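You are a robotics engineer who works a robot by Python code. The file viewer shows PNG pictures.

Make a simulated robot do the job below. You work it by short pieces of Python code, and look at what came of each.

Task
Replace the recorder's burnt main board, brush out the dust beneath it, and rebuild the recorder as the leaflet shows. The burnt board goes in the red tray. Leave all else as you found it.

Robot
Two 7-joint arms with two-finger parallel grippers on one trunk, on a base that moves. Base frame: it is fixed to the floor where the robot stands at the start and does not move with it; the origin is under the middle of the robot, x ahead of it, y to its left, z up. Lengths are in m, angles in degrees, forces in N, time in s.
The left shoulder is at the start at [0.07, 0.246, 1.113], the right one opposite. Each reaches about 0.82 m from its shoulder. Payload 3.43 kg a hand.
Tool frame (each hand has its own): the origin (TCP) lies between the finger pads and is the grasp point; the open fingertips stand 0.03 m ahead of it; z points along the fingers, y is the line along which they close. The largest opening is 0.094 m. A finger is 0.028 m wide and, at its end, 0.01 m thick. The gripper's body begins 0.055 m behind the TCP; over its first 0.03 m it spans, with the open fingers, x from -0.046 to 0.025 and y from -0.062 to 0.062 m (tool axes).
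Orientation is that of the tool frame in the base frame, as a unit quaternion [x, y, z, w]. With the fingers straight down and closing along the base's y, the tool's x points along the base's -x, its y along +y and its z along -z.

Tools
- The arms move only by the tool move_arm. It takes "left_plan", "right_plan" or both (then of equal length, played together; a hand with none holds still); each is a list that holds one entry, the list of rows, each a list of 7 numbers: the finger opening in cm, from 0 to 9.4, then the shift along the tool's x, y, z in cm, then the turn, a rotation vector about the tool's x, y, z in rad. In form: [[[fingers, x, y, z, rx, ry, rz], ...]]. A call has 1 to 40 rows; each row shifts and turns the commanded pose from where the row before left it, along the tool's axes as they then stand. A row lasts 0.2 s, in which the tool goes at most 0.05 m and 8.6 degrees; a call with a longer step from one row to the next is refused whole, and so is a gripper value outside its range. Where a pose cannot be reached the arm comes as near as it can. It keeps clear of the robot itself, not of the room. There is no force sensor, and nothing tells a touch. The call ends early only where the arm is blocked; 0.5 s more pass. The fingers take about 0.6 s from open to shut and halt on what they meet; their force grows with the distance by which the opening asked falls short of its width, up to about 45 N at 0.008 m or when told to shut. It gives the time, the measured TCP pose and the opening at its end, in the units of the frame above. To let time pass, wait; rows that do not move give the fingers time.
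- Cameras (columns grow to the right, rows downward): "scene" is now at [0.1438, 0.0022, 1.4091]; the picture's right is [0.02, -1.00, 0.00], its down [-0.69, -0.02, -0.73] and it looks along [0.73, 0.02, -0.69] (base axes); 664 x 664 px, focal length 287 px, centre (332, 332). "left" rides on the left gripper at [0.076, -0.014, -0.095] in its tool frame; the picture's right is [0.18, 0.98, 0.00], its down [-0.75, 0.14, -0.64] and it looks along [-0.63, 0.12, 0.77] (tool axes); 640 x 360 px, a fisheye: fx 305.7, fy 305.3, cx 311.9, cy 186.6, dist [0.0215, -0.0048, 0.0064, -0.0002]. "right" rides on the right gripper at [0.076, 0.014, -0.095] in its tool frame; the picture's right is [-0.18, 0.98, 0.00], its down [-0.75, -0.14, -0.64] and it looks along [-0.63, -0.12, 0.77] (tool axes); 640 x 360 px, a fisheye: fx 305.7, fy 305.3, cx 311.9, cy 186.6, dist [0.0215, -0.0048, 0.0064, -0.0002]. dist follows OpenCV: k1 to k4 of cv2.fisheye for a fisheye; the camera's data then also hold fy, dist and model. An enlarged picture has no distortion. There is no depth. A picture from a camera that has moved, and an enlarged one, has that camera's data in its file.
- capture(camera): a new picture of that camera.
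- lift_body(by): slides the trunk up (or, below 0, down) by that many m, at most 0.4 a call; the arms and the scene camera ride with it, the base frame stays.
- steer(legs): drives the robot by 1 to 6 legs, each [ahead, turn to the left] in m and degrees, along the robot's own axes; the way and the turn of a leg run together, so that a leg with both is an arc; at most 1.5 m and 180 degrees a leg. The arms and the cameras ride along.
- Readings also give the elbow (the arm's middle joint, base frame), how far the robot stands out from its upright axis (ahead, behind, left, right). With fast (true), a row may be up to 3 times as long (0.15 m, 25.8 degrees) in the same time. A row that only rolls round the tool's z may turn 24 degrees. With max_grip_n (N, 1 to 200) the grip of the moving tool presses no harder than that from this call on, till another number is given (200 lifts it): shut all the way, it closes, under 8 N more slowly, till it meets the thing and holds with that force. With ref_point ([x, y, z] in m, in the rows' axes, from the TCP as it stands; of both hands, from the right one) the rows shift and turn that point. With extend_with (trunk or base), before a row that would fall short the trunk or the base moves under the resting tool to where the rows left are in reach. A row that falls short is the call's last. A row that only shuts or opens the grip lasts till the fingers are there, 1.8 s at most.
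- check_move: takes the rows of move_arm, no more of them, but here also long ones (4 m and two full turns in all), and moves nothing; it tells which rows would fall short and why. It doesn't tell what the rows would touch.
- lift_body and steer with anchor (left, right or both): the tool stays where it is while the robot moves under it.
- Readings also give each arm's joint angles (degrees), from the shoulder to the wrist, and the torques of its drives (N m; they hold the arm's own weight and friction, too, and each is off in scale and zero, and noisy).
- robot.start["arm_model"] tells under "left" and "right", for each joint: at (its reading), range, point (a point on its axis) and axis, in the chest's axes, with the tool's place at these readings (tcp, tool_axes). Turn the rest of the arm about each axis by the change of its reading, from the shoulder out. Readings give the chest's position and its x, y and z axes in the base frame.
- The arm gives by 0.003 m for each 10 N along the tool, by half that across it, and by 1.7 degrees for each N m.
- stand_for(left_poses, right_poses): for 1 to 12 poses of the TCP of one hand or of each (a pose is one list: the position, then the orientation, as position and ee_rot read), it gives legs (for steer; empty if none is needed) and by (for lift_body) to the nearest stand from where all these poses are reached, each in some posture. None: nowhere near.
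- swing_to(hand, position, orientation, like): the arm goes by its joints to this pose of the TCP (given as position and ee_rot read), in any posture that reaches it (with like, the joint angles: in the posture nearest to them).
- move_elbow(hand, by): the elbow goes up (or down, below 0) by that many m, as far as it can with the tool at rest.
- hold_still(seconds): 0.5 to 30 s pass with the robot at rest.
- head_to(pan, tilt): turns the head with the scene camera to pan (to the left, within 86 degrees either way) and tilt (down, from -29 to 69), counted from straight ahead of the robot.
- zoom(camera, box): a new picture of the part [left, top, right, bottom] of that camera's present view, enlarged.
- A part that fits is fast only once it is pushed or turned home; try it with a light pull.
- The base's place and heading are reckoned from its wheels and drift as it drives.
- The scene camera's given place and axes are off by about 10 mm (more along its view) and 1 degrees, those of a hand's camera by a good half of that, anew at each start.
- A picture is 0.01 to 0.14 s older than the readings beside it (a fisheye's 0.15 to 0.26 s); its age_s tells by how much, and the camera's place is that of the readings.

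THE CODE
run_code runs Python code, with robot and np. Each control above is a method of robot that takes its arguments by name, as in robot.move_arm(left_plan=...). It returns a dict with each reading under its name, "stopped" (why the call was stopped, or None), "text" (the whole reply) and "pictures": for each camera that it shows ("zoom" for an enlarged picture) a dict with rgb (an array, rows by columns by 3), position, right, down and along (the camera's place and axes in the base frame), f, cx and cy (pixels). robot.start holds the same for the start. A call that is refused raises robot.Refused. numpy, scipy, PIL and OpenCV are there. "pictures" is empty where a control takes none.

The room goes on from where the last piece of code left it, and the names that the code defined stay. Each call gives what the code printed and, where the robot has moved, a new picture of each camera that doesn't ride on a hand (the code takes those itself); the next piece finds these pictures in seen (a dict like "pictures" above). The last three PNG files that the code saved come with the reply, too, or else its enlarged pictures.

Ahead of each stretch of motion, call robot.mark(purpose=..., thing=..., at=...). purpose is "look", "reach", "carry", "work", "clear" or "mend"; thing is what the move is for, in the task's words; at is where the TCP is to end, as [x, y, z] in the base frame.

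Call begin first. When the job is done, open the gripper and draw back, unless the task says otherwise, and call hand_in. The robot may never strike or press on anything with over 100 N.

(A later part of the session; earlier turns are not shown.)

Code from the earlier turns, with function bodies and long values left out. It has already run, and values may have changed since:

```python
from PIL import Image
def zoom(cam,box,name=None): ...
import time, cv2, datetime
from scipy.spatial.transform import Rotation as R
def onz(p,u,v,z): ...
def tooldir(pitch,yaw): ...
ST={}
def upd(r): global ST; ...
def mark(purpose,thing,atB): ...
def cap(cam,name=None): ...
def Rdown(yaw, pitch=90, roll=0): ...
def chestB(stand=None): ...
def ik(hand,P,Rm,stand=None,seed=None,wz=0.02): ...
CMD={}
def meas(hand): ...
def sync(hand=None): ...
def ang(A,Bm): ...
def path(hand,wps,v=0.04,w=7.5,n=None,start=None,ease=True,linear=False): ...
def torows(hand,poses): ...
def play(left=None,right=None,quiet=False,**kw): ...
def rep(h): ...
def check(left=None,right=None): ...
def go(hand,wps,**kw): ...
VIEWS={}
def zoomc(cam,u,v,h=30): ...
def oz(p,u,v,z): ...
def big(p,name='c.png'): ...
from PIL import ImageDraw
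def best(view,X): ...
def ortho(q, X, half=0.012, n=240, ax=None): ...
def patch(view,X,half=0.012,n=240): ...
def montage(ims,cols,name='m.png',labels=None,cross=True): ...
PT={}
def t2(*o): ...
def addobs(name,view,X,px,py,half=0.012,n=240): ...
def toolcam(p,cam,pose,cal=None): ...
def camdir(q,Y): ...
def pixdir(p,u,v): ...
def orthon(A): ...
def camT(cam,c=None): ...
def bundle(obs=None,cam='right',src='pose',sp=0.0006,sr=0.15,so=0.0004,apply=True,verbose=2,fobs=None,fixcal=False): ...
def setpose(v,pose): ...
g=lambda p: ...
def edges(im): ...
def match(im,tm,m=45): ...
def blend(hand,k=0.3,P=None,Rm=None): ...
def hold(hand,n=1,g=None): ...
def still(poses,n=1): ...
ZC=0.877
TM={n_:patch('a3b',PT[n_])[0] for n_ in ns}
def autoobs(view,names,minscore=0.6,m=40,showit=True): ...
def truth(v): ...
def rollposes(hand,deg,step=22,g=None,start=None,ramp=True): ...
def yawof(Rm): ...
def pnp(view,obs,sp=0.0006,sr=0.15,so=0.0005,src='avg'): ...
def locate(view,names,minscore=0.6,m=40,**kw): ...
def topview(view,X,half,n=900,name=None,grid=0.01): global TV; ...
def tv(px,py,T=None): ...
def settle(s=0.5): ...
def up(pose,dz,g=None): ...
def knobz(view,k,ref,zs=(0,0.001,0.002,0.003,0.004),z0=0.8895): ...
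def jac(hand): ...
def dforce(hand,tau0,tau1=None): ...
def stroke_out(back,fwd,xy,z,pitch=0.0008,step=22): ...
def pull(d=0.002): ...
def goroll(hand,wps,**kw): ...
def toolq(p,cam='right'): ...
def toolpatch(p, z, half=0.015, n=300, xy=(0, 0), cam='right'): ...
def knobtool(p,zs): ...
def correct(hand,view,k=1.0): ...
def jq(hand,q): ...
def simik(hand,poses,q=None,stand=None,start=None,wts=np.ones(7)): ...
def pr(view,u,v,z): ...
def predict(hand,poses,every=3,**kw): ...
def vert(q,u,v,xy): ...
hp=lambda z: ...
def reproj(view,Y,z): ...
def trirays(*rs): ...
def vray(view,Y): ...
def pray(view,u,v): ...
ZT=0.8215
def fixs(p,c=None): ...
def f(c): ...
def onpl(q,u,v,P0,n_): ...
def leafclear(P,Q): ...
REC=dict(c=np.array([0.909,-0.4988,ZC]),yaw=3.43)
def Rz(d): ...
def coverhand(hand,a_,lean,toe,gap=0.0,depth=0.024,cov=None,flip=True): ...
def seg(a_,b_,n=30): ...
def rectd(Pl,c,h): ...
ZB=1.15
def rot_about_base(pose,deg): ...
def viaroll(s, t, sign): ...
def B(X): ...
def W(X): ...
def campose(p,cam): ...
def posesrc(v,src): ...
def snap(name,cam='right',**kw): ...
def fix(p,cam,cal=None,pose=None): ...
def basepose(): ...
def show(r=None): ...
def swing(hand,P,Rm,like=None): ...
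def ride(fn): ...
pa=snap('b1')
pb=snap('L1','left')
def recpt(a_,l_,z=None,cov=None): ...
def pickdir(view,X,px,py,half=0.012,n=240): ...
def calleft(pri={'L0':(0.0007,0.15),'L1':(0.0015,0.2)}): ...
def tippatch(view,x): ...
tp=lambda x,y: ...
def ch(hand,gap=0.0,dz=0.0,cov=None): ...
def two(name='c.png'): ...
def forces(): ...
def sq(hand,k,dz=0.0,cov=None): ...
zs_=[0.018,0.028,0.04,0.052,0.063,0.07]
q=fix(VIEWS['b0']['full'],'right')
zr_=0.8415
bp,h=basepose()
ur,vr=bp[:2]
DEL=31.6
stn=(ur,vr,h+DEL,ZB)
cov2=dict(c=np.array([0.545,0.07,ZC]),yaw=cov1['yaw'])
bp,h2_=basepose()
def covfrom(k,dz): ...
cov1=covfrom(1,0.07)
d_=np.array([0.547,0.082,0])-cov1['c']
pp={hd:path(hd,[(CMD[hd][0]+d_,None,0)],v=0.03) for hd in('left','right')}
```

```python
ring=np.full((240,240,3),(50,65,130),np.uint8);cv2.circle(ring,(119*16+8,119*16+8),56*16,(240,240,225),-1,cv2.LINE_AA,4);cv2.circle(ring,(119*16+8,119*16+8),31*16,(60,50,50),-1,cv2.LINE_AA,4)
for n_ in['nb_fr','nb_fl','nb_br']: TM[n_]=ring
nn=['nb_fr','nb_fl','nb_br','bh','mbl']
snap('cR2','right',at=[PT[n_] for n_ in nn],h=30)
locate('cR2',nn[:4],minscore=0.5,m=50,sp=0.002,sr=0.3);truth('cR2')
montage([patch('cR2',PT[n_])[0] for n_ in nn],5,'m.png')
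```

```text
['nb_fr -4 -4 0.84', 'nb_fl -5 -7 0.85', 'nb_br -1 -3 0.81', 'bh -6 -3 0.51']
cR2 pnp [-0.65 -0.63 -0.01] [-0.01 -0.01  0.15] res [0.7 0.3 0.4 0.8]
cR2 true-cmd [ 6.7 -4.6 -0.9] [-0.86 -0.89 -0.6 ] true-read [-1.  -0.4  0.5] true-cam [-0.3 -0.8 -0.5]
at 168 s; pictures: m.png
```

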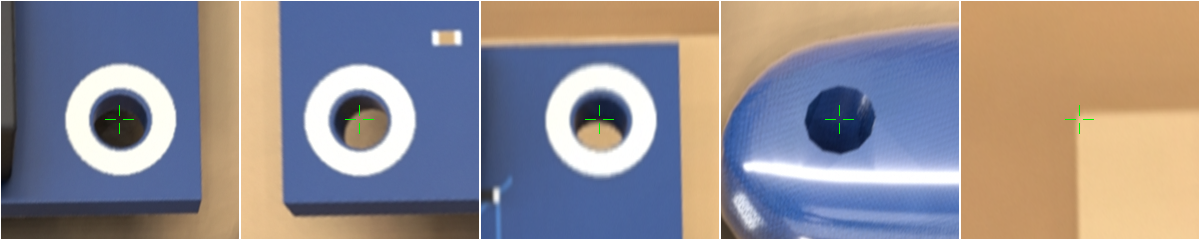

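```python
TAU2={h:list(ST[h+'_joint torques']) for h in('left','right')}
cR,cL=list(CMD['right']),list(CMD['left'])
ds=[0.012,0.03,0.048,0.060,0.066]
play(left=[up(cL,-d*0.072/0.066) for d in ds],right=[up(cR,-d) for d in ds]);settle()
T3={h:list(ST[h+'_joint torques']) for h in('left','right')};z3={h:meas(h)[0][2] for h in T3}
play(left=[up(cL,-0.075),up(cL,-0.078),up(cL,-0.078)],right=[up(cR,-0.069),up(cR,-0.072),up(cR,-0.072)]);settle()
for h in T3: print(h,'moved',round((meas(h)[0][2]-z3[h])*1000,1),'dF',np.round(dforce(h,T3[h]),1))
```

```text
left t 169.5 P [0.4106 0.1723 0.8696] err mm [-7.2  6.6 -0.9] deg [ 1.23 -0.36 -0.21] w 0.0 
   q [75.8, 44.2, 84.5, 71.9, 106.3, 27.0, -26.3] tau [20.37, -10.88, 12.9, 11.8, 0.99, -0.09, 0.29] elbow [-0.014  -0.0169  1.0892]
right t 169.5 P [ 0.6638 -0.0211  0.8842] err mm [ 7.9 -3.6 -1.4] deg [ 1.31 -0.27  0.06] w 0.0002 
   q [116.9, -14.9, -1.4, 66.7, 23.4, -28.7, 25.2] tau [19.24, -6.53, 8.94, -9.94, 1.8, 1.18, -0.03] elbow [ 0.4993 -0.3352  1.2508]
left t 170.7 P [0.4105 0.1721 0.864 ] err mm [-7.4  6.5 -0.5] deg [ 1.23 -0.36 -0.21] w 0.0 
   q [74.8, 43.7, 84.9, 71.1, 106.8, 26.6, -27.3] tau [19.99, -11.1, 12.77, 11.42, 1.02, 0.02, 0.25] elbow [-0.0107 -0.0203  1.0861]
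right t 170.7 P [ 0.6639 -0.0221  0.8803] err mm [ 8.  -4.6  0.7] deg [ 1.39 -0.38  0.19] w 0.0002 
   q [116.1, -14.9, -1.5, 66.4, 23.3, -28.2, 24.9] tau [17.02, -6.87, 9.13, -9.04, 1.7, 0.81, -0.11] elbow [ 0.4954 -0.3377  1.2455]
left moved -5.5 dF [-0.2  0.  -0.1]
right moved -3.6 dF [ 0.3 -0.4 -3.3]
at 171 s; pictures: scene
```

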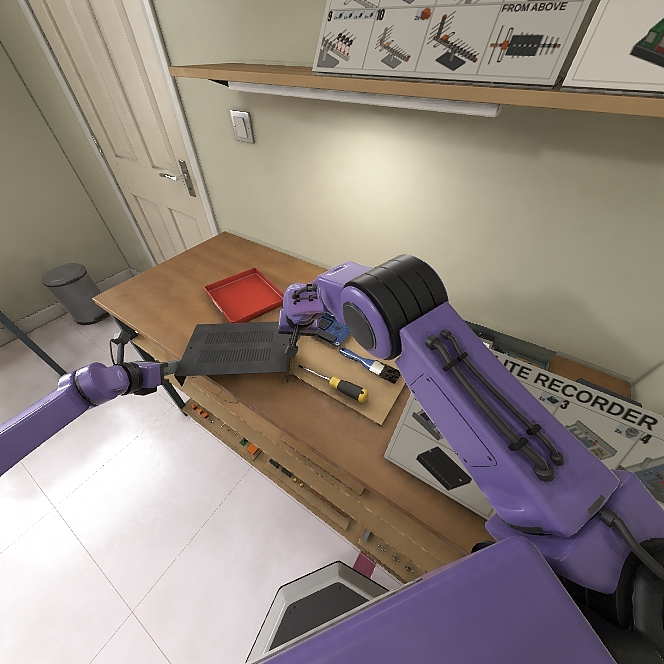

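```python
T4={h:list(ST[h+'_joint torques']) for h in('left','right')};z3={h:meas(h)[0][2] for h in T3}
play(left=[up(cL,-0.081),up(cL,-0.081)],quiet=True);settle()
for h in T3: print(h,'moved',round((meas(h)[0][2]-z3[h])*1000,1),'dF',np.round(dforce(h,T3[h]),1))
z_=zoom('scene',[150,290,320,400],'z1.png')
```

```text
left moved -0.2 dF [ 0.1  0.7 -5.7]
right moved 0.0 dF [-0.1 -1.5 -2.4]
at 172 s; pictures: scene, z1.png
```

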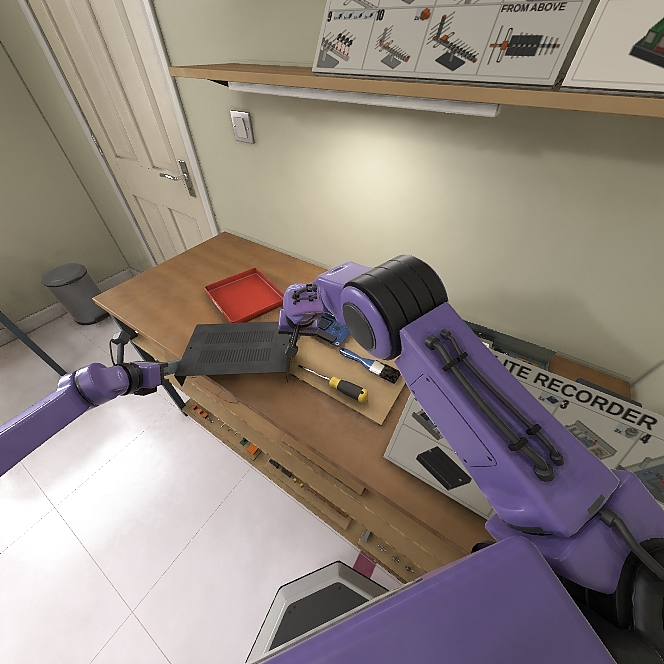

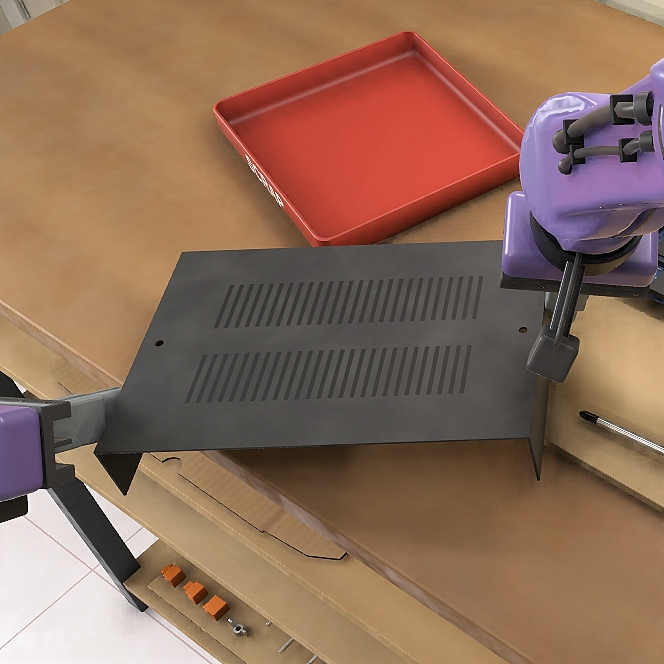

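```python
mark('clear','cover of the recorder',CMD['right'][0]+[0.01,-0.02,0.06])
COVPOSE=dict(right=[np.copy(x) for x in CMD['right']],left=[np.copy(x) for x in CMD['left']],base=basepose(),measR=meas('right'),measL=meas('left'))
lv=Rz(cov1['yaw'])@np.array([0,1.,0]);av=Rz(cov1['yaw'])@np.array([1.,0,0])
cR2,cL2=list(CMD['right']),list(CMD['left'])
ks=[0.3,0.6,0.9,1.2,1.6]
pl_=[(cL2[0]+lv*0.0145*k-av*0.0015*min(k,1)+[0,0,0.002],cL2[1],0) for k in ks];pr_=[(cR2[0]-lv*0.0105*k+av*0.001*min(k,1)+[0,0,0.0015],cR2[1],0) for k in ks]
pl_+=[(pl_[-1][0]+lv*0.008+[0,0,0.01],cL2[1],0)];pr_+=[(pr_[-1][0]-lv*0.003+[0,0,0.01],cR2[1],0)]
play(left=pl_,right=pr_);settle()
z_=zoom('scene',[150,290,320,400],'z1.png')
X=np.array([0.617,-0.175,0.842])
ims=[topview(v,X,0.12,600,grid=0.02) for v in['a0','r5','L0','a3']]
Image.fromarray(np.vstack([np.hstack(ims[:2]),np.hstack(ims[2:])])).save('m.png')
```

```text
left t 174.0 P [0.3992 0.1883 0.8742] err mm [ 0.5 -2.1  0.7] deg [-0.25  0.05 -0.07] w 0.0 
   q [73.1, 44.3, 89.6, 67.7, 111.0, 32.0, -36.9] tau [19.59, 2.42, 9.49, 2.64, -0.01, -0.37, 0.29] elbow [-0.014  -0.0223  1.0824]
right t 174.0 P [ 0.6669 -0.0338  0.8907] err mm [-1.2 -0.7 -0.4] deg [0.05 0.14 0.09] w 0.0002 
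   q [119.2, -11.8, 0.8, 70.5, 23.0, -26.7, 21.3] tau [17.25, 1.01, -0.85, -6.53, 0.19, 0.34, 0.02] elbow [ 0.5072 -0.3455  1.2643]
at 174 s; pictures: scene, z1.png, m.png
```

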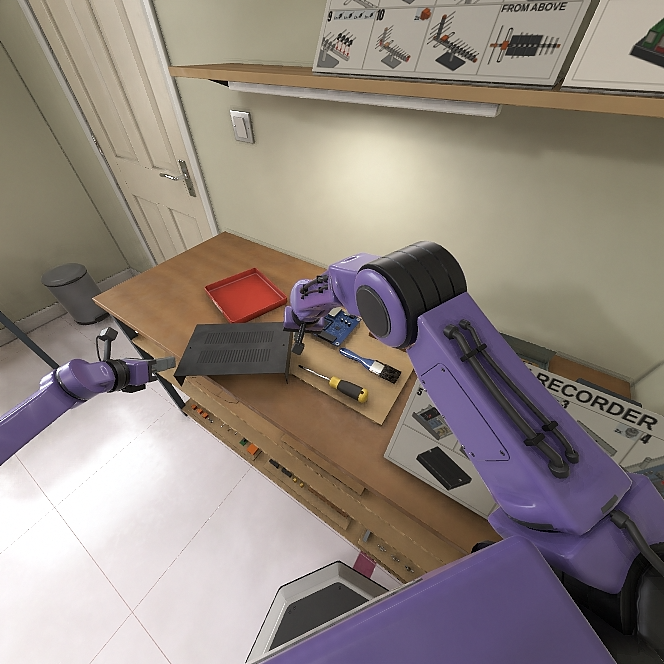

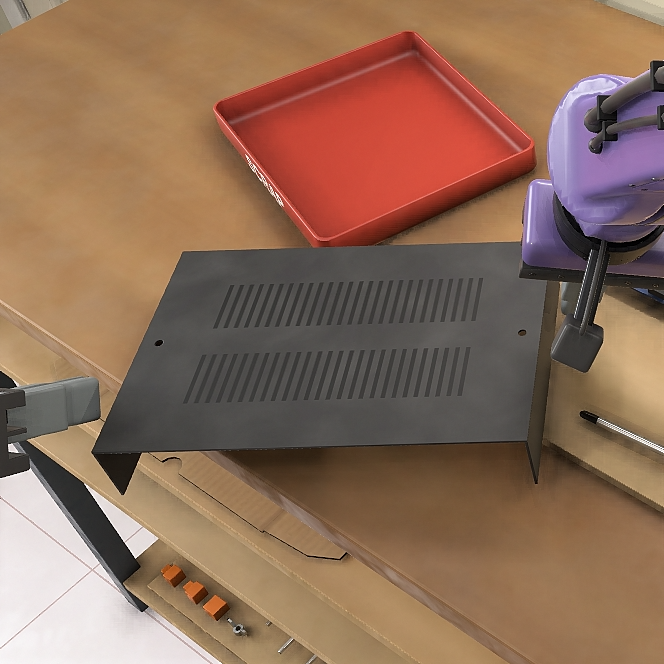

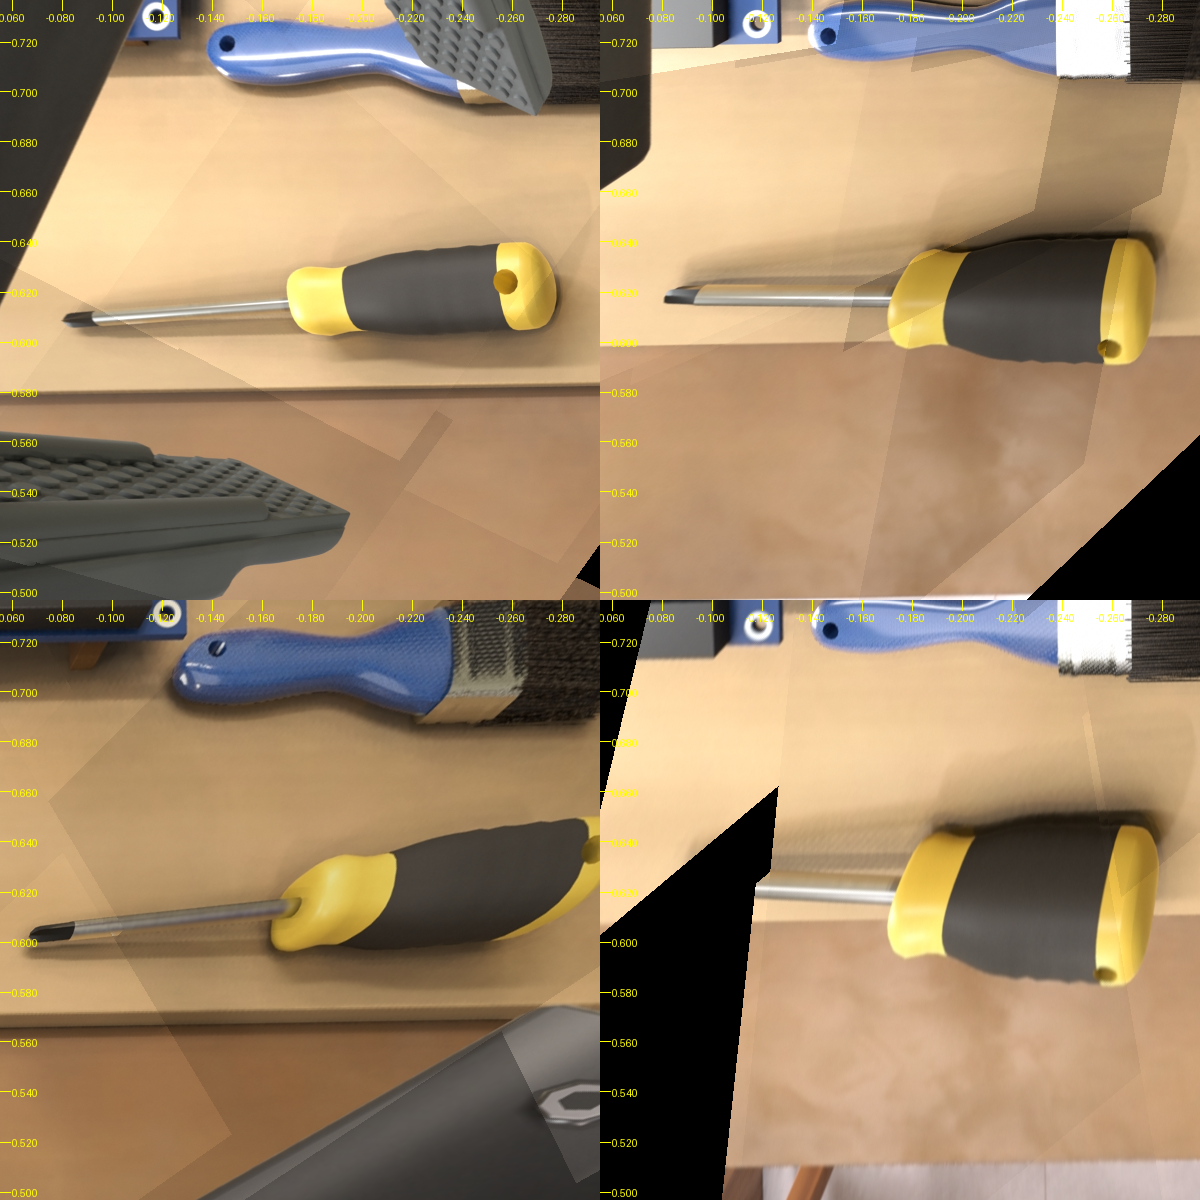

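```python
Ts=(X,0.12,600)
sd_tip,e1=trirays(vray('a0',tv(63,320,Ts)),vray('r5',tv(64,299,Ts)),vray('L0',tv(29,336,Ts)))
sd_col,e2=trirays(vray('a0',tv(288,304,Ts)),vray('r5',tv(292,298,Ts)),vray('L0',tv(292,307,Ts)),vray('a3',tv(298,298,Ts)))
sd_end,e3=trirays(vray('a0',tv(556,284,Ts)),vray('r5',tv(555,300,Ts)),vray('a3',tv(557,305,Ts)))
print(sd_tip,e1,sd_col,e2,sd_end,e3,np.linalg.norm(sd_end-sd_tip))
def shelfclear(P,Q):
    ts=np.linspace(0,1,30)[:,None];X=P+(Q-P)*ts
    d=np.hypot(np.maximum(0,0.83-X[:,0]),np.maximum(0,1.38-X[:,2]));d2=np.linalg.norm(np.c_[np.maximum(0,0.87-X[:,0]),np.maximum(0,-0.37-X[:,1]),np.maximum(0,1.35-X[:,2])],axis=1);return min(d.min(),d2.min())
def predict(hand,poses,every=3,**kw):
    o=simik(hand,poses,**kw)
    for i,(q,pts,e) in enumerate(o):
        if i%every==0 or i==len(o)-1: print(i,np.round(q),'elbow',np.round(pts[3],3),'wrist',np.round(pts[5],3),'leaf',round(min(leafclear(pts[3],pts[5]),leafclear(pts[1],pts[3])),3),'shelf',round(shelfclear(pts[3],pts[5]),3),'err',round(e,4))
    return o
c=CMD['right']
pr_=path('right',[(c[0]+[0.01,-0.015,0.06],None,0),([0.77,-0.2,0.99],Rdown(20,82),4),([0.86,-0.39,0.99],Rdown(10),8)]);predict('right',pr_)
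ax=(sd_tip-sd_end);ax/=np.linalg.norm(ax)
gp=sd_col-ax*0.013
def sdgrasp(tilt=14):
    x=-ax;z=np.array([0,0,-1.]);z-=x*(z@x);z/=np.linalg.norm(z);y=np.cross(z,x);Rm=np.array([x,y,z]).T
    for s_ in(1,-1):
        Rt=Rm@R.from_euler('x',s_*tilt,degrees=True).as_matrix()
        if Rt[0,2]>Rm[0,2]: return gp-Rt[:,2]*(0.03-0.0055),Rt
gS=sdgrasp();print(gS)
c=CMD['left'];hS=(gS[0]-gS[1][:,2]*0.07,gS[1],4.2)
s1_=(c[0]+[-0.03,0.01,0.07],c[1],0)
for sg in(1,-1):
    print(sg);pl_=path('left',[s1_]+viaroll(s1_,hS,sg)+[(gS[0],gS[1],4.2)],w=8.3);predict('left',pl_,4)
```

```text
[ 0.61   -0.0725  0.8344] [0.83, 0.68, 0.62] [ 0.6152 -0.1719  0.8411] [1.69, 1.29, 1.08, 1.55] [ 0.6217 -0.2784  0.8463] [0.1, 0.7, 0.62] 0.20657750194651833
0 [122. -12.   1.  72.  23. -29.  22.] elbow [ 0.504 -0.353  1.276] wrist [ 0.64  -0.113  1.084] leaf 0.206 shelf 0.326 err 0.0
3 [132.  -9.  -4.  77.  26. -43.  30.] elbow [ 0.501 -0.379  1.319] wrist [ 0.676 -0.144  1.155] leaf 0.207 shelf 0.27 err 0.0
6 [135.  -4. -13.  80.  26. -58.  37.] elbow [ 0.523 -0.405  1.335] wrist [ 0.746 -0.211  1.178] leaf 0.174 shelf 0.212 err 0.0
9 [139.   7. -20.  85.  25. -60.  31.] elbow [ 0.559 -0.452  1.349] wrist [ 0.81  -0.306  1.18 ] leaf 0.152 shelf 0.175 err 0.0
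12 [141.  16. -27.  84.  24. -64.  27.] elbow [ 0.588 -0.493  1.348] wrist [ 0.86 -0.39  1.18] leaf 0.173 shelf 0.154 err 0.0
(array([ 0.61  , -0.1838,  0.8656]), array([[ 0.0564, -0.968 ,  0.2447],
       [-0.9968, -0.0687, -0.0419],
       [ 0.0574, -0.2415, -0.9687]]))
1
0 [ 76.  47.  89.  70. 110.  35. -37.] elbow [-0.027 -0.019  1.096] wrist [0.237 0.171 1.013] leaf 0.629 shelf 0.697 err 0.0
4 [ 88.  49.  81.  83.  94.  40. -32.] elbow [-0.031 -0.014  1.138] wrist [0.27  0.12  1.074] leaf 0.603 shelf 0.638 err 0.0
8 [ 97.  35.  72.  90.  79.  48. -36.] elbow [ 0.038 -0.015  1.172] wrist [0.363 0.016 1.095] leaf 0.479 shelf 0.547 err 0.0
12 [101.  14.  70.  83.  81.  59. -59.] elbow [ 0.134 -0.047  1.195] wrist [ 0.457 -0.082  1.11 ] leaf 0.357 shelf 0.461 err 0.0
16 [100.  -9.  70.  63.  87.  72. -92.] elbow [ 0.226 -0.12   1.188] wrist [ 0.55  -0.174  1.115] leaf 0.238 shelf 0.386 err 0.0
18 [ 91. -14.  67.  54.  86.  68. -93.] elbow [ 0.243 -0.14   1.145] wrist [ 0.564 -0.176  1.05 ] leaf 0.212 shelf 0.424 err 0.0
-1
0 [ 76.  47.  89.  70. 110.  34. -36.] elbow [-0.026 -0.019  1.095] wrist [0.239 0.169 1.012] leaf 0.629 shelf 0.696 err 0.0
4 [ 86.  51.  82.  78. 103.  37.  -4.] elbow [-0.044 -0.016  1.132] wrist [0.236 0.157 1.066] leaf 0.629 shelf 0.671 err 0.0
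8 [94. 47. 73. 86. 92. 37. 48.] elbow [-0.023 -0.013  1.156] wrist [0.283 0.102 1.077] leaf 0.583 shelf 0.625 err 0.0
12 [98. 41. 69. 90. 83. 41. 94.] elbow [ 0.007 -0.013  1.173] wrist [0.325 0.053 1.087] leaf 0.526 shelf 0.584 err 0.0
16 [ 99.  34.  70.  90.  79.  47. 133.] elbow [ 0.042 -0.016  1.18 ] wrist [0.366 0.011 1.095] leaf 0.474 shelf 0.544 err 0.0
20 [ 99.  25.  71.  89.  76.  54. 170.] elbow [ 0.083 -0.025  1.185] wrist [ 0.409 -0.036  1.103] leaf 0.417 shelf 0.504 err 0.0
24 [ 56.   9. 127.  84.  14. 106. 172.] elbow [ 0.133 -0.09   1.002] wrist [ 0.451 -0.078  1.109] leaf 0.363 shelf 0.466 err 0.0133
28 [ 39. -21. 147.  79. -37. 129. 172.] elbow [ 0.208 -0.221  0.961] wrist [ 0.501 -0.155  1.112] leaf 0.277 shelf 0.424 err 0.05
32 [ 42. -23. 147.  65. -52. 137. 172.] elbow [ 0.22  -0.223  0.974] wrist [ 0.535 -0.151  1.068] leaf 0.251 shelf 0.43 err 0.05
35 [ 47. -23. 147.  46. -41. 121. 172.] elbow [ 0.229 -0.211  0.991] wrist [ 0.553 -0.123  1.001] leaf 0.255 shelf 0.47 err 0.05
at 174 s; pictures: none, as the robot has not moved
```

```python
c=CMD['right'];pr_=path('right',[(c[0]+[0.01,-0.015,0.06],None,0),([0.77,-0.2,0.99],Rdown(20,82),4),([0.87,-0.40,0.985],Rdown(5),9.0)])
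c=CMD['left'];s1_=(c[0]+[-0.02,0.005,0.07],c[1],0)
pl_=path('left',[s1_]+viaroll(s1_,hS,1),w=8.3)
mark('reach','drive in the recorder, and the screwdriver',[0.89,-0.43,0.89])
check(left=pl_,right=pr_);play(left=pl_,right=pr_);settle()
pa=snap('d0');pb=snap('L2','left')
Image.fromarray(np.vstack([pa['rgb'],pb['rgb']])).resize((1280,1440),Image.LANCZOS).save('c.png')
locate('d0',['h1','h2','mc'],sp=0.0015,sr=0.2);truth('d0')
topview('d0',[0.909,-0.48,0.85],0.17,1200,'m.png',0.02);
```

```text
Traceback (most recent call last):
  File "code74", line 6, in <module>
    check(left=pl_,right=pr_);play(left=pl_,right=pr_);settle()
    ~~~~~^^^^^^^^^^^^^^^^^^^^
  File "code16", line 55, in check
    r=robot.check_move(**args);print(r['text']);return r
Refused: give rows for one hand, or as many for the one as for the other
at 174 s; pictures: none, as the robot has not moved
```

```python
def check(left=None,right=None):
    pl={h:list(p[:40]) for h,p in(('left',left),('right',right)) if p};N=max(len(p) for p in pl.values())
    r=robot.check_move(**{h+'_plan':[torows(h,p+[p[-1]]*(N-len(p)))] for h,p in pl.items()});print(r['text']);return 'every row is in reach' in r['text']
assert check(left=pl_,right=pr_)
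play(left=pl_,right=pr_);settle()
pa=snap('d0');pb=snap('L2','left')
Image.fromarray(np.vstack([pa['rgb'],pb['rgb']])).resize((1280,1440),Image.LANCZOS).save('c.png')
locate('d0',['h1','h2','mc'],sp=0.0015,sr=0.2);truth('d0')
topview('d0',[0.909,-0.48,0.85],0.17,1200,'m.png',0.02);
```

```text
every row is in reach
left t 178.7 P [ 0.5943 -0.1831  0.934 ] err mm [ 1.5 -2.2  0.6] deg [0.01 0.07 0.28] w 0.0417 
   q [100.6, -8.5, 70.1, 64.5, 87.8, 72.2, -91.3] tau [17.46, 1.44, 8.34, -1.26, -0.12, -0.15, 0.26] elbow [ 0.2236 -0.1161  1.1908]
right t 178.7 P [ 0.8719 -0.4003  0.9859] err mm [ 1.9 -0.3  0.9] deg [-0.22 -0.04  0.13] w 0.09 
   q [140.3, 17.0, -28.0, 82.8, 24.7, -64.4, 30.4] tau [13.76, -7.02, -0.78, -6.78, 0.04, -0.01, -0.01] elbow [ 0.5935 -0.4945  1.343 ]
['h1 -1 -8 0.96', 'h2 -2 -9 0.95', 'mc -2 -7 0.79']
d0 pnp [-0.71 -0.13  0.34] [-0.05  0.02  0.06] res [0.5 0.4 0.3]
d0 true-cmd [ 0.4 -0.2  1.1] [ 0.17 -0.01 -0.03] true-read [-1.4  0.1  0.2] true-cam [-0.1 -0.3  0.4]
at 179 s; pictures: scene, c.png, m.png
```

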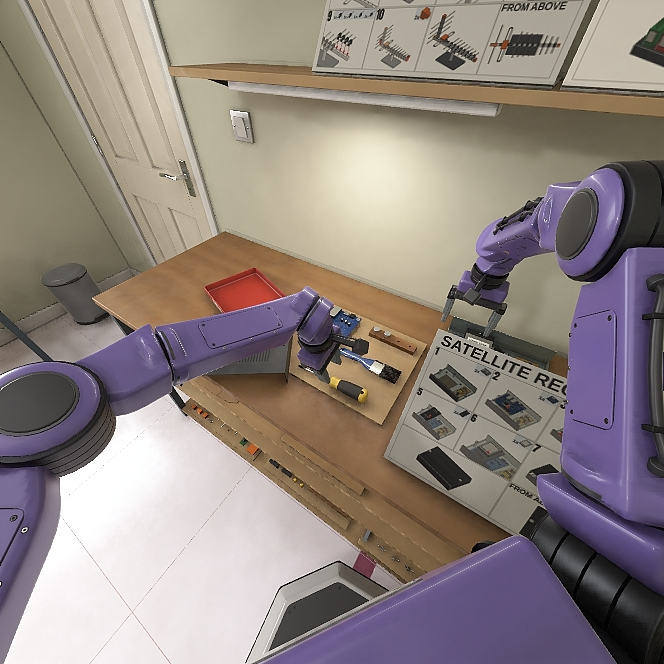

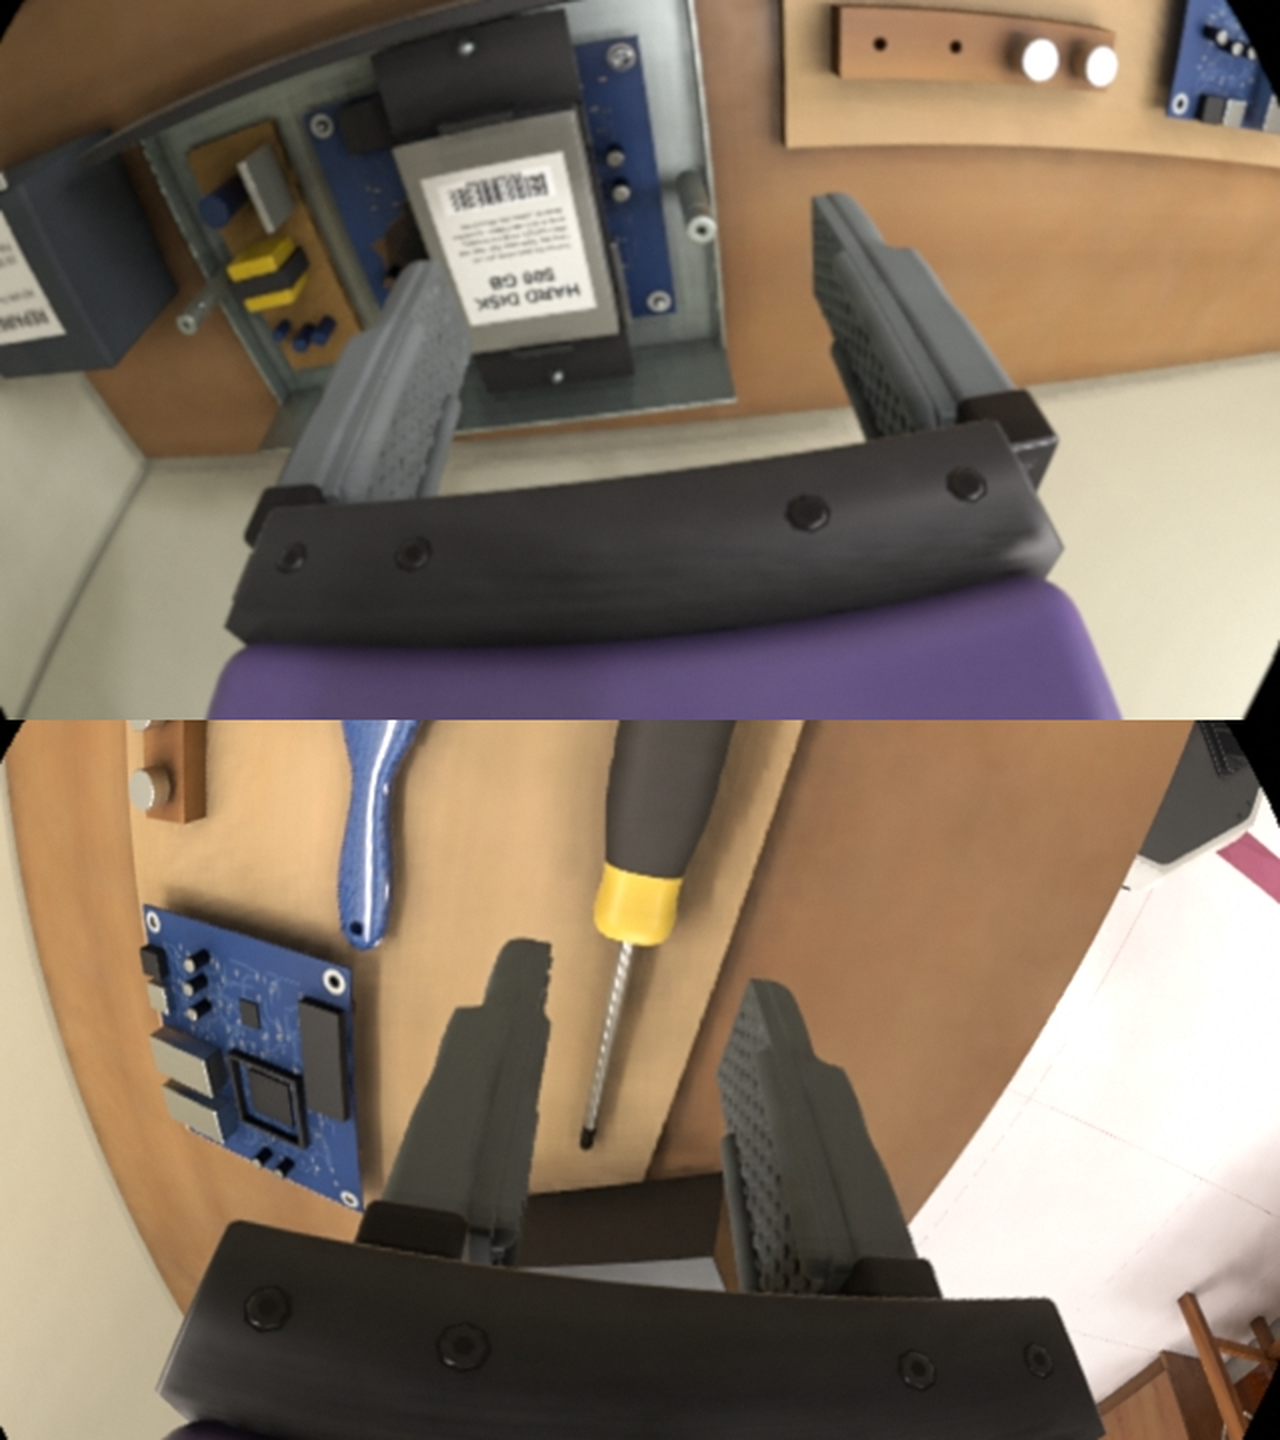

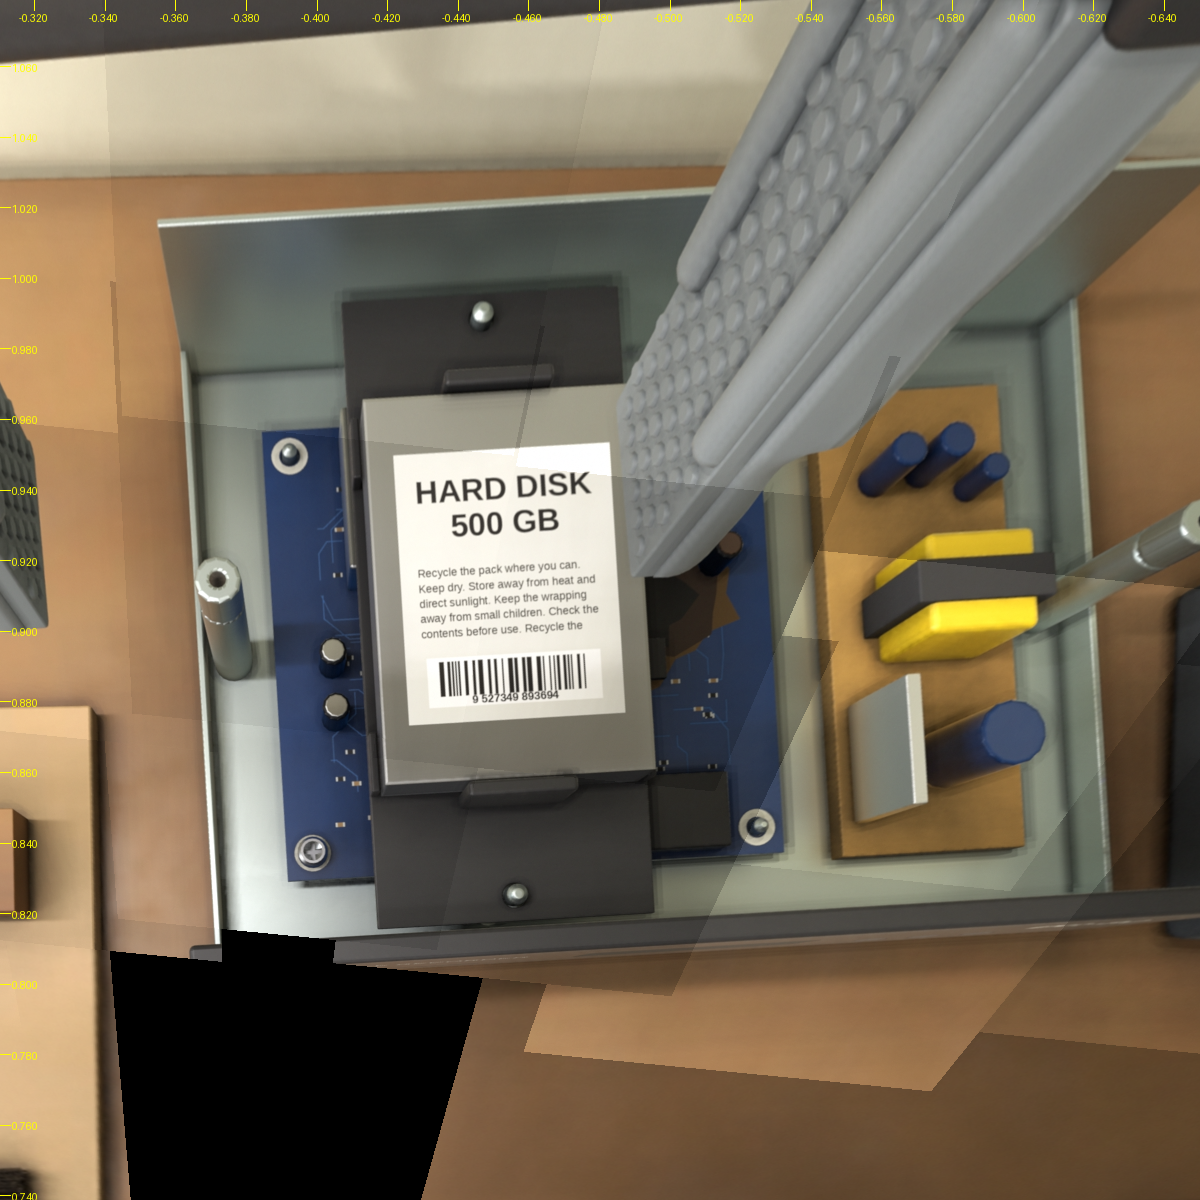

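```python
locate('L2',['nb_fr','nb_fl','nb_br','bh'],minscore=0.5,m=50,sp=0.0015,sr=0.2);truth('L2')
Xs=np.array([0.617,-0.175,0.841]);im=topview('L2',Xs,0.12,900,grid=0.02)
d=ImageDraw.Draw(I:=Image.fromarray(im));q=fix(VIEWS['L2']['full'],'left')
def tvi(P,view,T=None):
    X,half,n=T or TV;Y=reproj(view,P,X[2]);return ((n-1)/2-(Y[1]-X[1])*n/(2*half),(n-1)/2-(Y[0]-X[0])*n/(2*half))
for P in[sd_tip,sd_col,gp,sd_end]:
    x,y=tvi(P,'L2');d.ellipse([x-4,y-4,x+4,y+4],outline=(255,0,0))
I.save('m.png')
```

```text
['nb_fr -5 -26 0.88', 'nb_fl -16 -31 0.78', 'nb_br 0 -36 0.78', 'bh -2 -25 0.54']
L2 pnp [-1.32  0.23 -1.41] [-0.02  0.01  0.18] res [0.6 0.1 0.3 0.4]
L2 true-cmd [ 0.9 -1.6 -0.4] [ 0.02 -0.05 -0.12] true-read [-0.5  0.6 -0.9] true-cam [-2.1 -0.1 -1.9]
at 179 s; pictures: m.png
```

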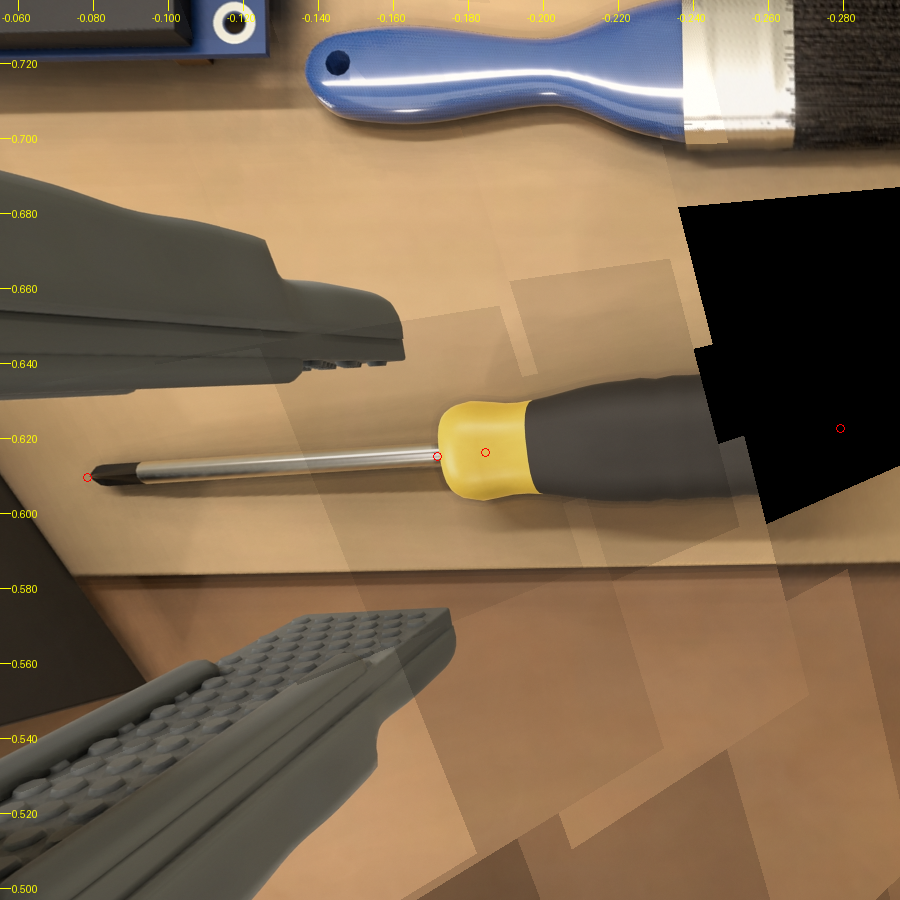

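```python
correct('left','L2',0.8)
gS=(gS[0]+gS[1][:,2]*0.001,gS[1])
mark('reach','screwdriver',gS[0])
pp=path('left',[(gS[0]-gS[1][:,2]*0.02,gS[1],3.8),(gS[0],gS[1],3.7)],v=0.018)
play(left=still(pp));t0=list(ST['left_joint torques'])
play(left=[(gS[0],gS[1],0.0),(gS[0],gS[1],0.0)]);print(dforce('left',t0));settle()
SDPICK=dict(cmd=(gS[0].copy(),gS[1].copy()),meas=meas('left'))
snap('L3','left',at=[sd_tip,sd_col,PT['nb_fr'],PT['bh'],PT['nb_fl']],h=35)
mark('carry','screwdriver',gS[0]+[-0.05,0.0,0.11])
pp=path('left',[(gS[0]+[0,0,0.02],None,0),(gS[0]+[-0.04,0.0,0.11],None,0)],v=0.03)
play(left=pp);settle()
p=snap('L4','left',at=[],tiles=False)
Image.fromarray(np.vstack([VIEWS['L3']['full']['rgb'],p['rgb']])).resize((1280,1440),Image.LANCZOS).save('c.png')
```

```text
left t 181.0 P [ 0.61   -0.1843  0.8668] err mm [-0.2 -0.4  2.1] deg [-0.23  0.07  0.01] w 0.0371 
   q [91.4, -14.5, 67.0, 53.5, 86.3, 68.3, -93.5] tau [17.25, 0.74, 7.91, -0.17, -0.1, -0.32, 0.33] elbow [ 0.245  -0.1407  1.1432]
left t 181.8 P [ 0.61   -0.1843  0.8672] err mm [-0.2 -0.4  2.5] deg [-0.15 -0.   -0.04] w 0.0256 
   q [91.4, -14.5, 67.0, 53.5, 86.3, 68.2, -93.5] tau [17.1, 0.89, 7.38, -0.26, -0.08, -0.16, 0.27] elbow [ 0.245  -0.1407  1.1432]
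[-0.9507  0.2806 -0.3359]
left t 183.9 P [ 0.5715 -0.1845  0.9751] err mm [ 1.3 -0.6  0.4] deg [-0.15 -0.   -0.04] w 0.0256 
   q [105.9, -3.0, 72.7, 73.3, 87.6, 75.3, -89.1] tau [18.15, 3.08, 9.72, -1.53, -0.21, -0.26, 0.3] elbow [ 0.2035 -0.1057  1.2197]
at 184 s; pictures: scene, c.png
```

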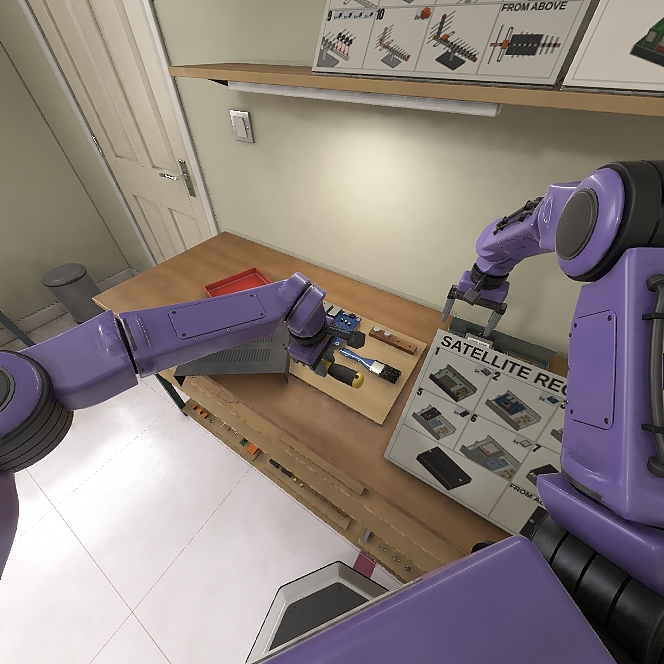

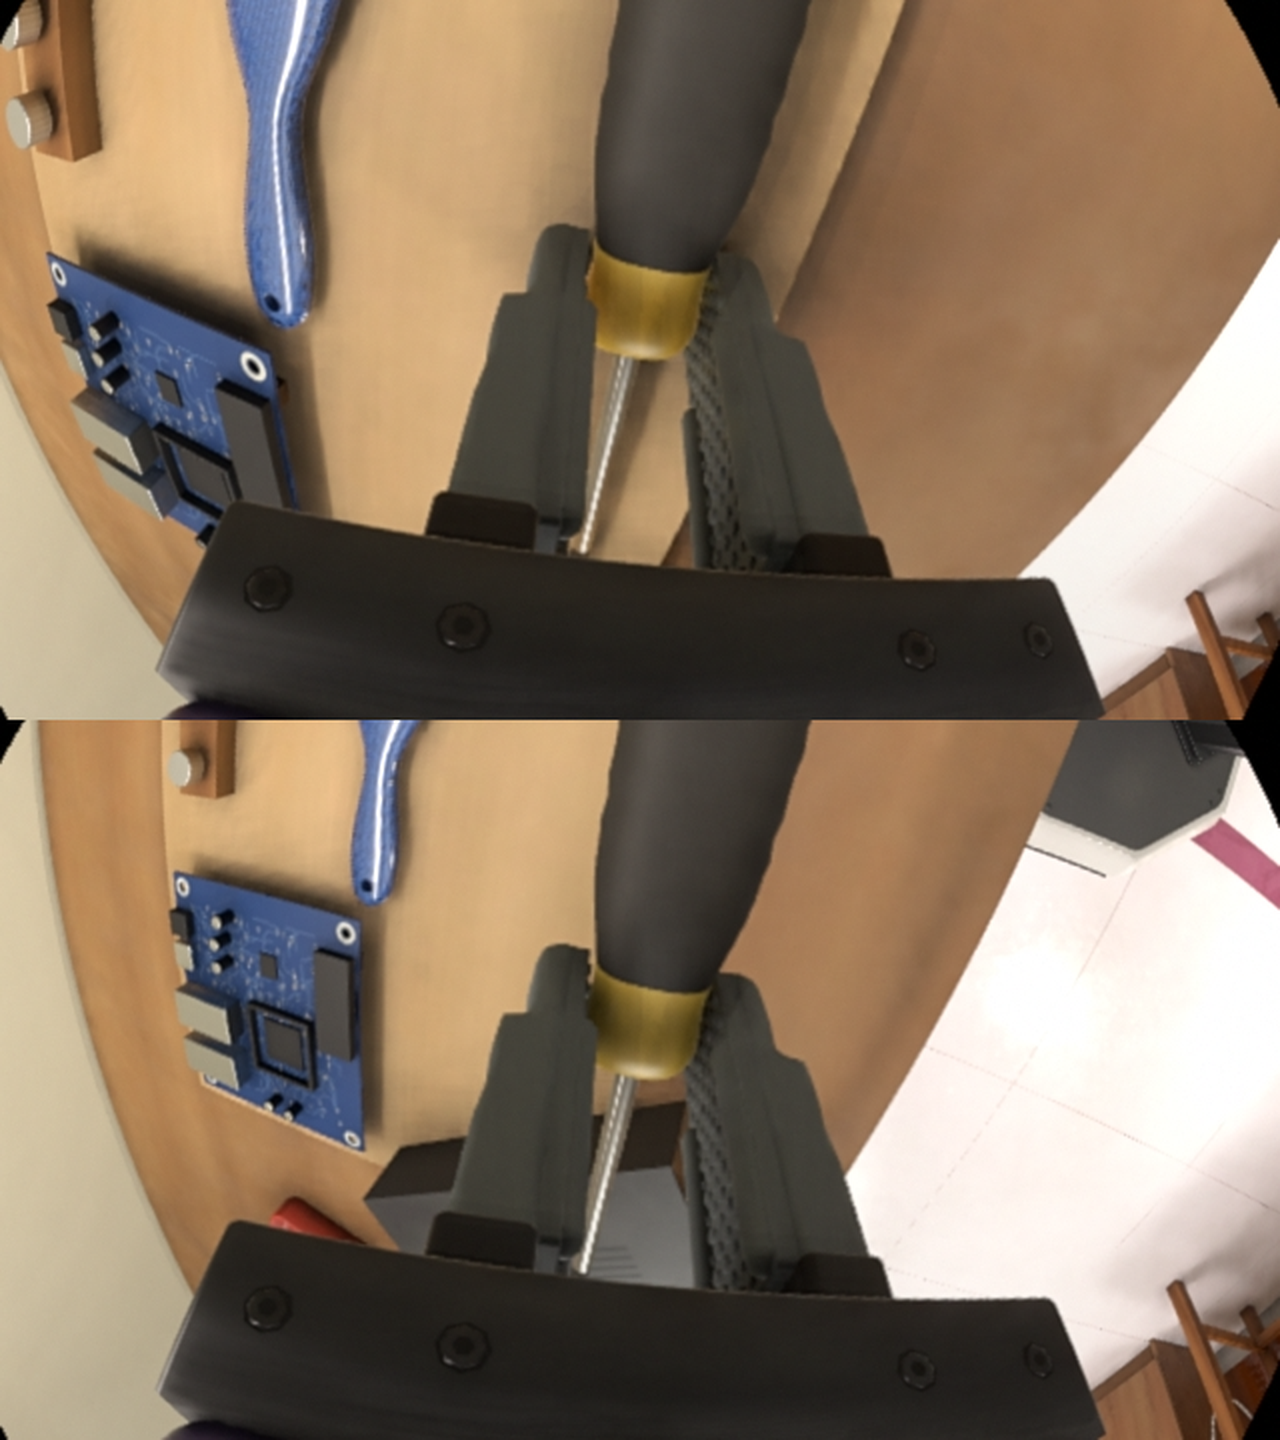

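```python
mark('reach','drive in the recorder',[0.90,-0.45,0.89])
bp,h=basepose();DEL2=88.5-h
keep=[np.copy(CMD['right'][0]),np.copy(CMD['right'][1])]
r=ride(lambda:robot.steer(legs=[[0,float(DEL2)]],anchor='right'))
print(keep[0],meas('right')[0]);CMD['right'][0],CMD['right'][1]=keep
settle();rep('right');rep('left')
big(snap('d1'))
locate('d1',['h1','h2','mc','nb_br'],sp=0.002,sr=0.3);truth('d1')
```

```text
t 190.1 stopped None | base [ 0.1614 -0.5024] 88.1 chest [ 0.16   -0.5029  1.1476]
  left [ 0.319  -0.0078  0.9747] w 0.0256 q [106.8, -2.8, 71.8, 73.8, 89.0, 73.9, -88.4] elbow [-0.0327 -0.1471  1.2196]
  right [ 0.8721 -0.4056  0.9855] w 0.09 q [169.8, 33.9, -82.9, 95.5, 23.9, -58.5, 9.9] elbow [ 0.5961 -0.4031  1.3668]
[ 0.87  -0.4    0.985] [ 0.8721 -0.4056  0.9855]
right t 190.6 P [ 0.8721 -0.406   0.9855] err mm [ 2.1 -6.   0.5] deg [-0.13  0.09  0.49] w 0.09 
   q [169.8, 33.9, -82.8, 95.5, 23.9, -58.5, 9.9] tau [1.63, -15.6, -0.77, -6.16, 0.05, 0.02, -0.02] elbow [ 0.5961 -0.4031  1.3668]
left t 190.6 P [ 0.3192 -0.0081  0.9749] err mm [1.4 0.  2. ] deg [ 0.2   0.05 -0.23] w 0.0256 
   q [106.8, -2.8, 71.8, 73.8, 89.0, 73.9, -88.3] tau [17.87, 3.01, 9.33, -1.58, -0.16, -0.22, 0.29] elbow [-0.0327 -0.1471  1.2196]
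['h1 7 -11 0.96', 'h2 7 -12 0.95', 'mc 6 -10 0.79', 'nb_br 10 -9 0.74']
d1 pnp [-1.35  0.47  0.44] [ 0.   -0.03 -0.04] res [0.2 0.8 0.3 0.3]
d1 true-cmd [ 0.2 -5.3  0.7] [ 0.17  0.06 -0.53] true-read [-1.9  0.7  0.2] true-cam [-0.8  0.2  0.7]
at 191 s; pictures: scene, c.png
```

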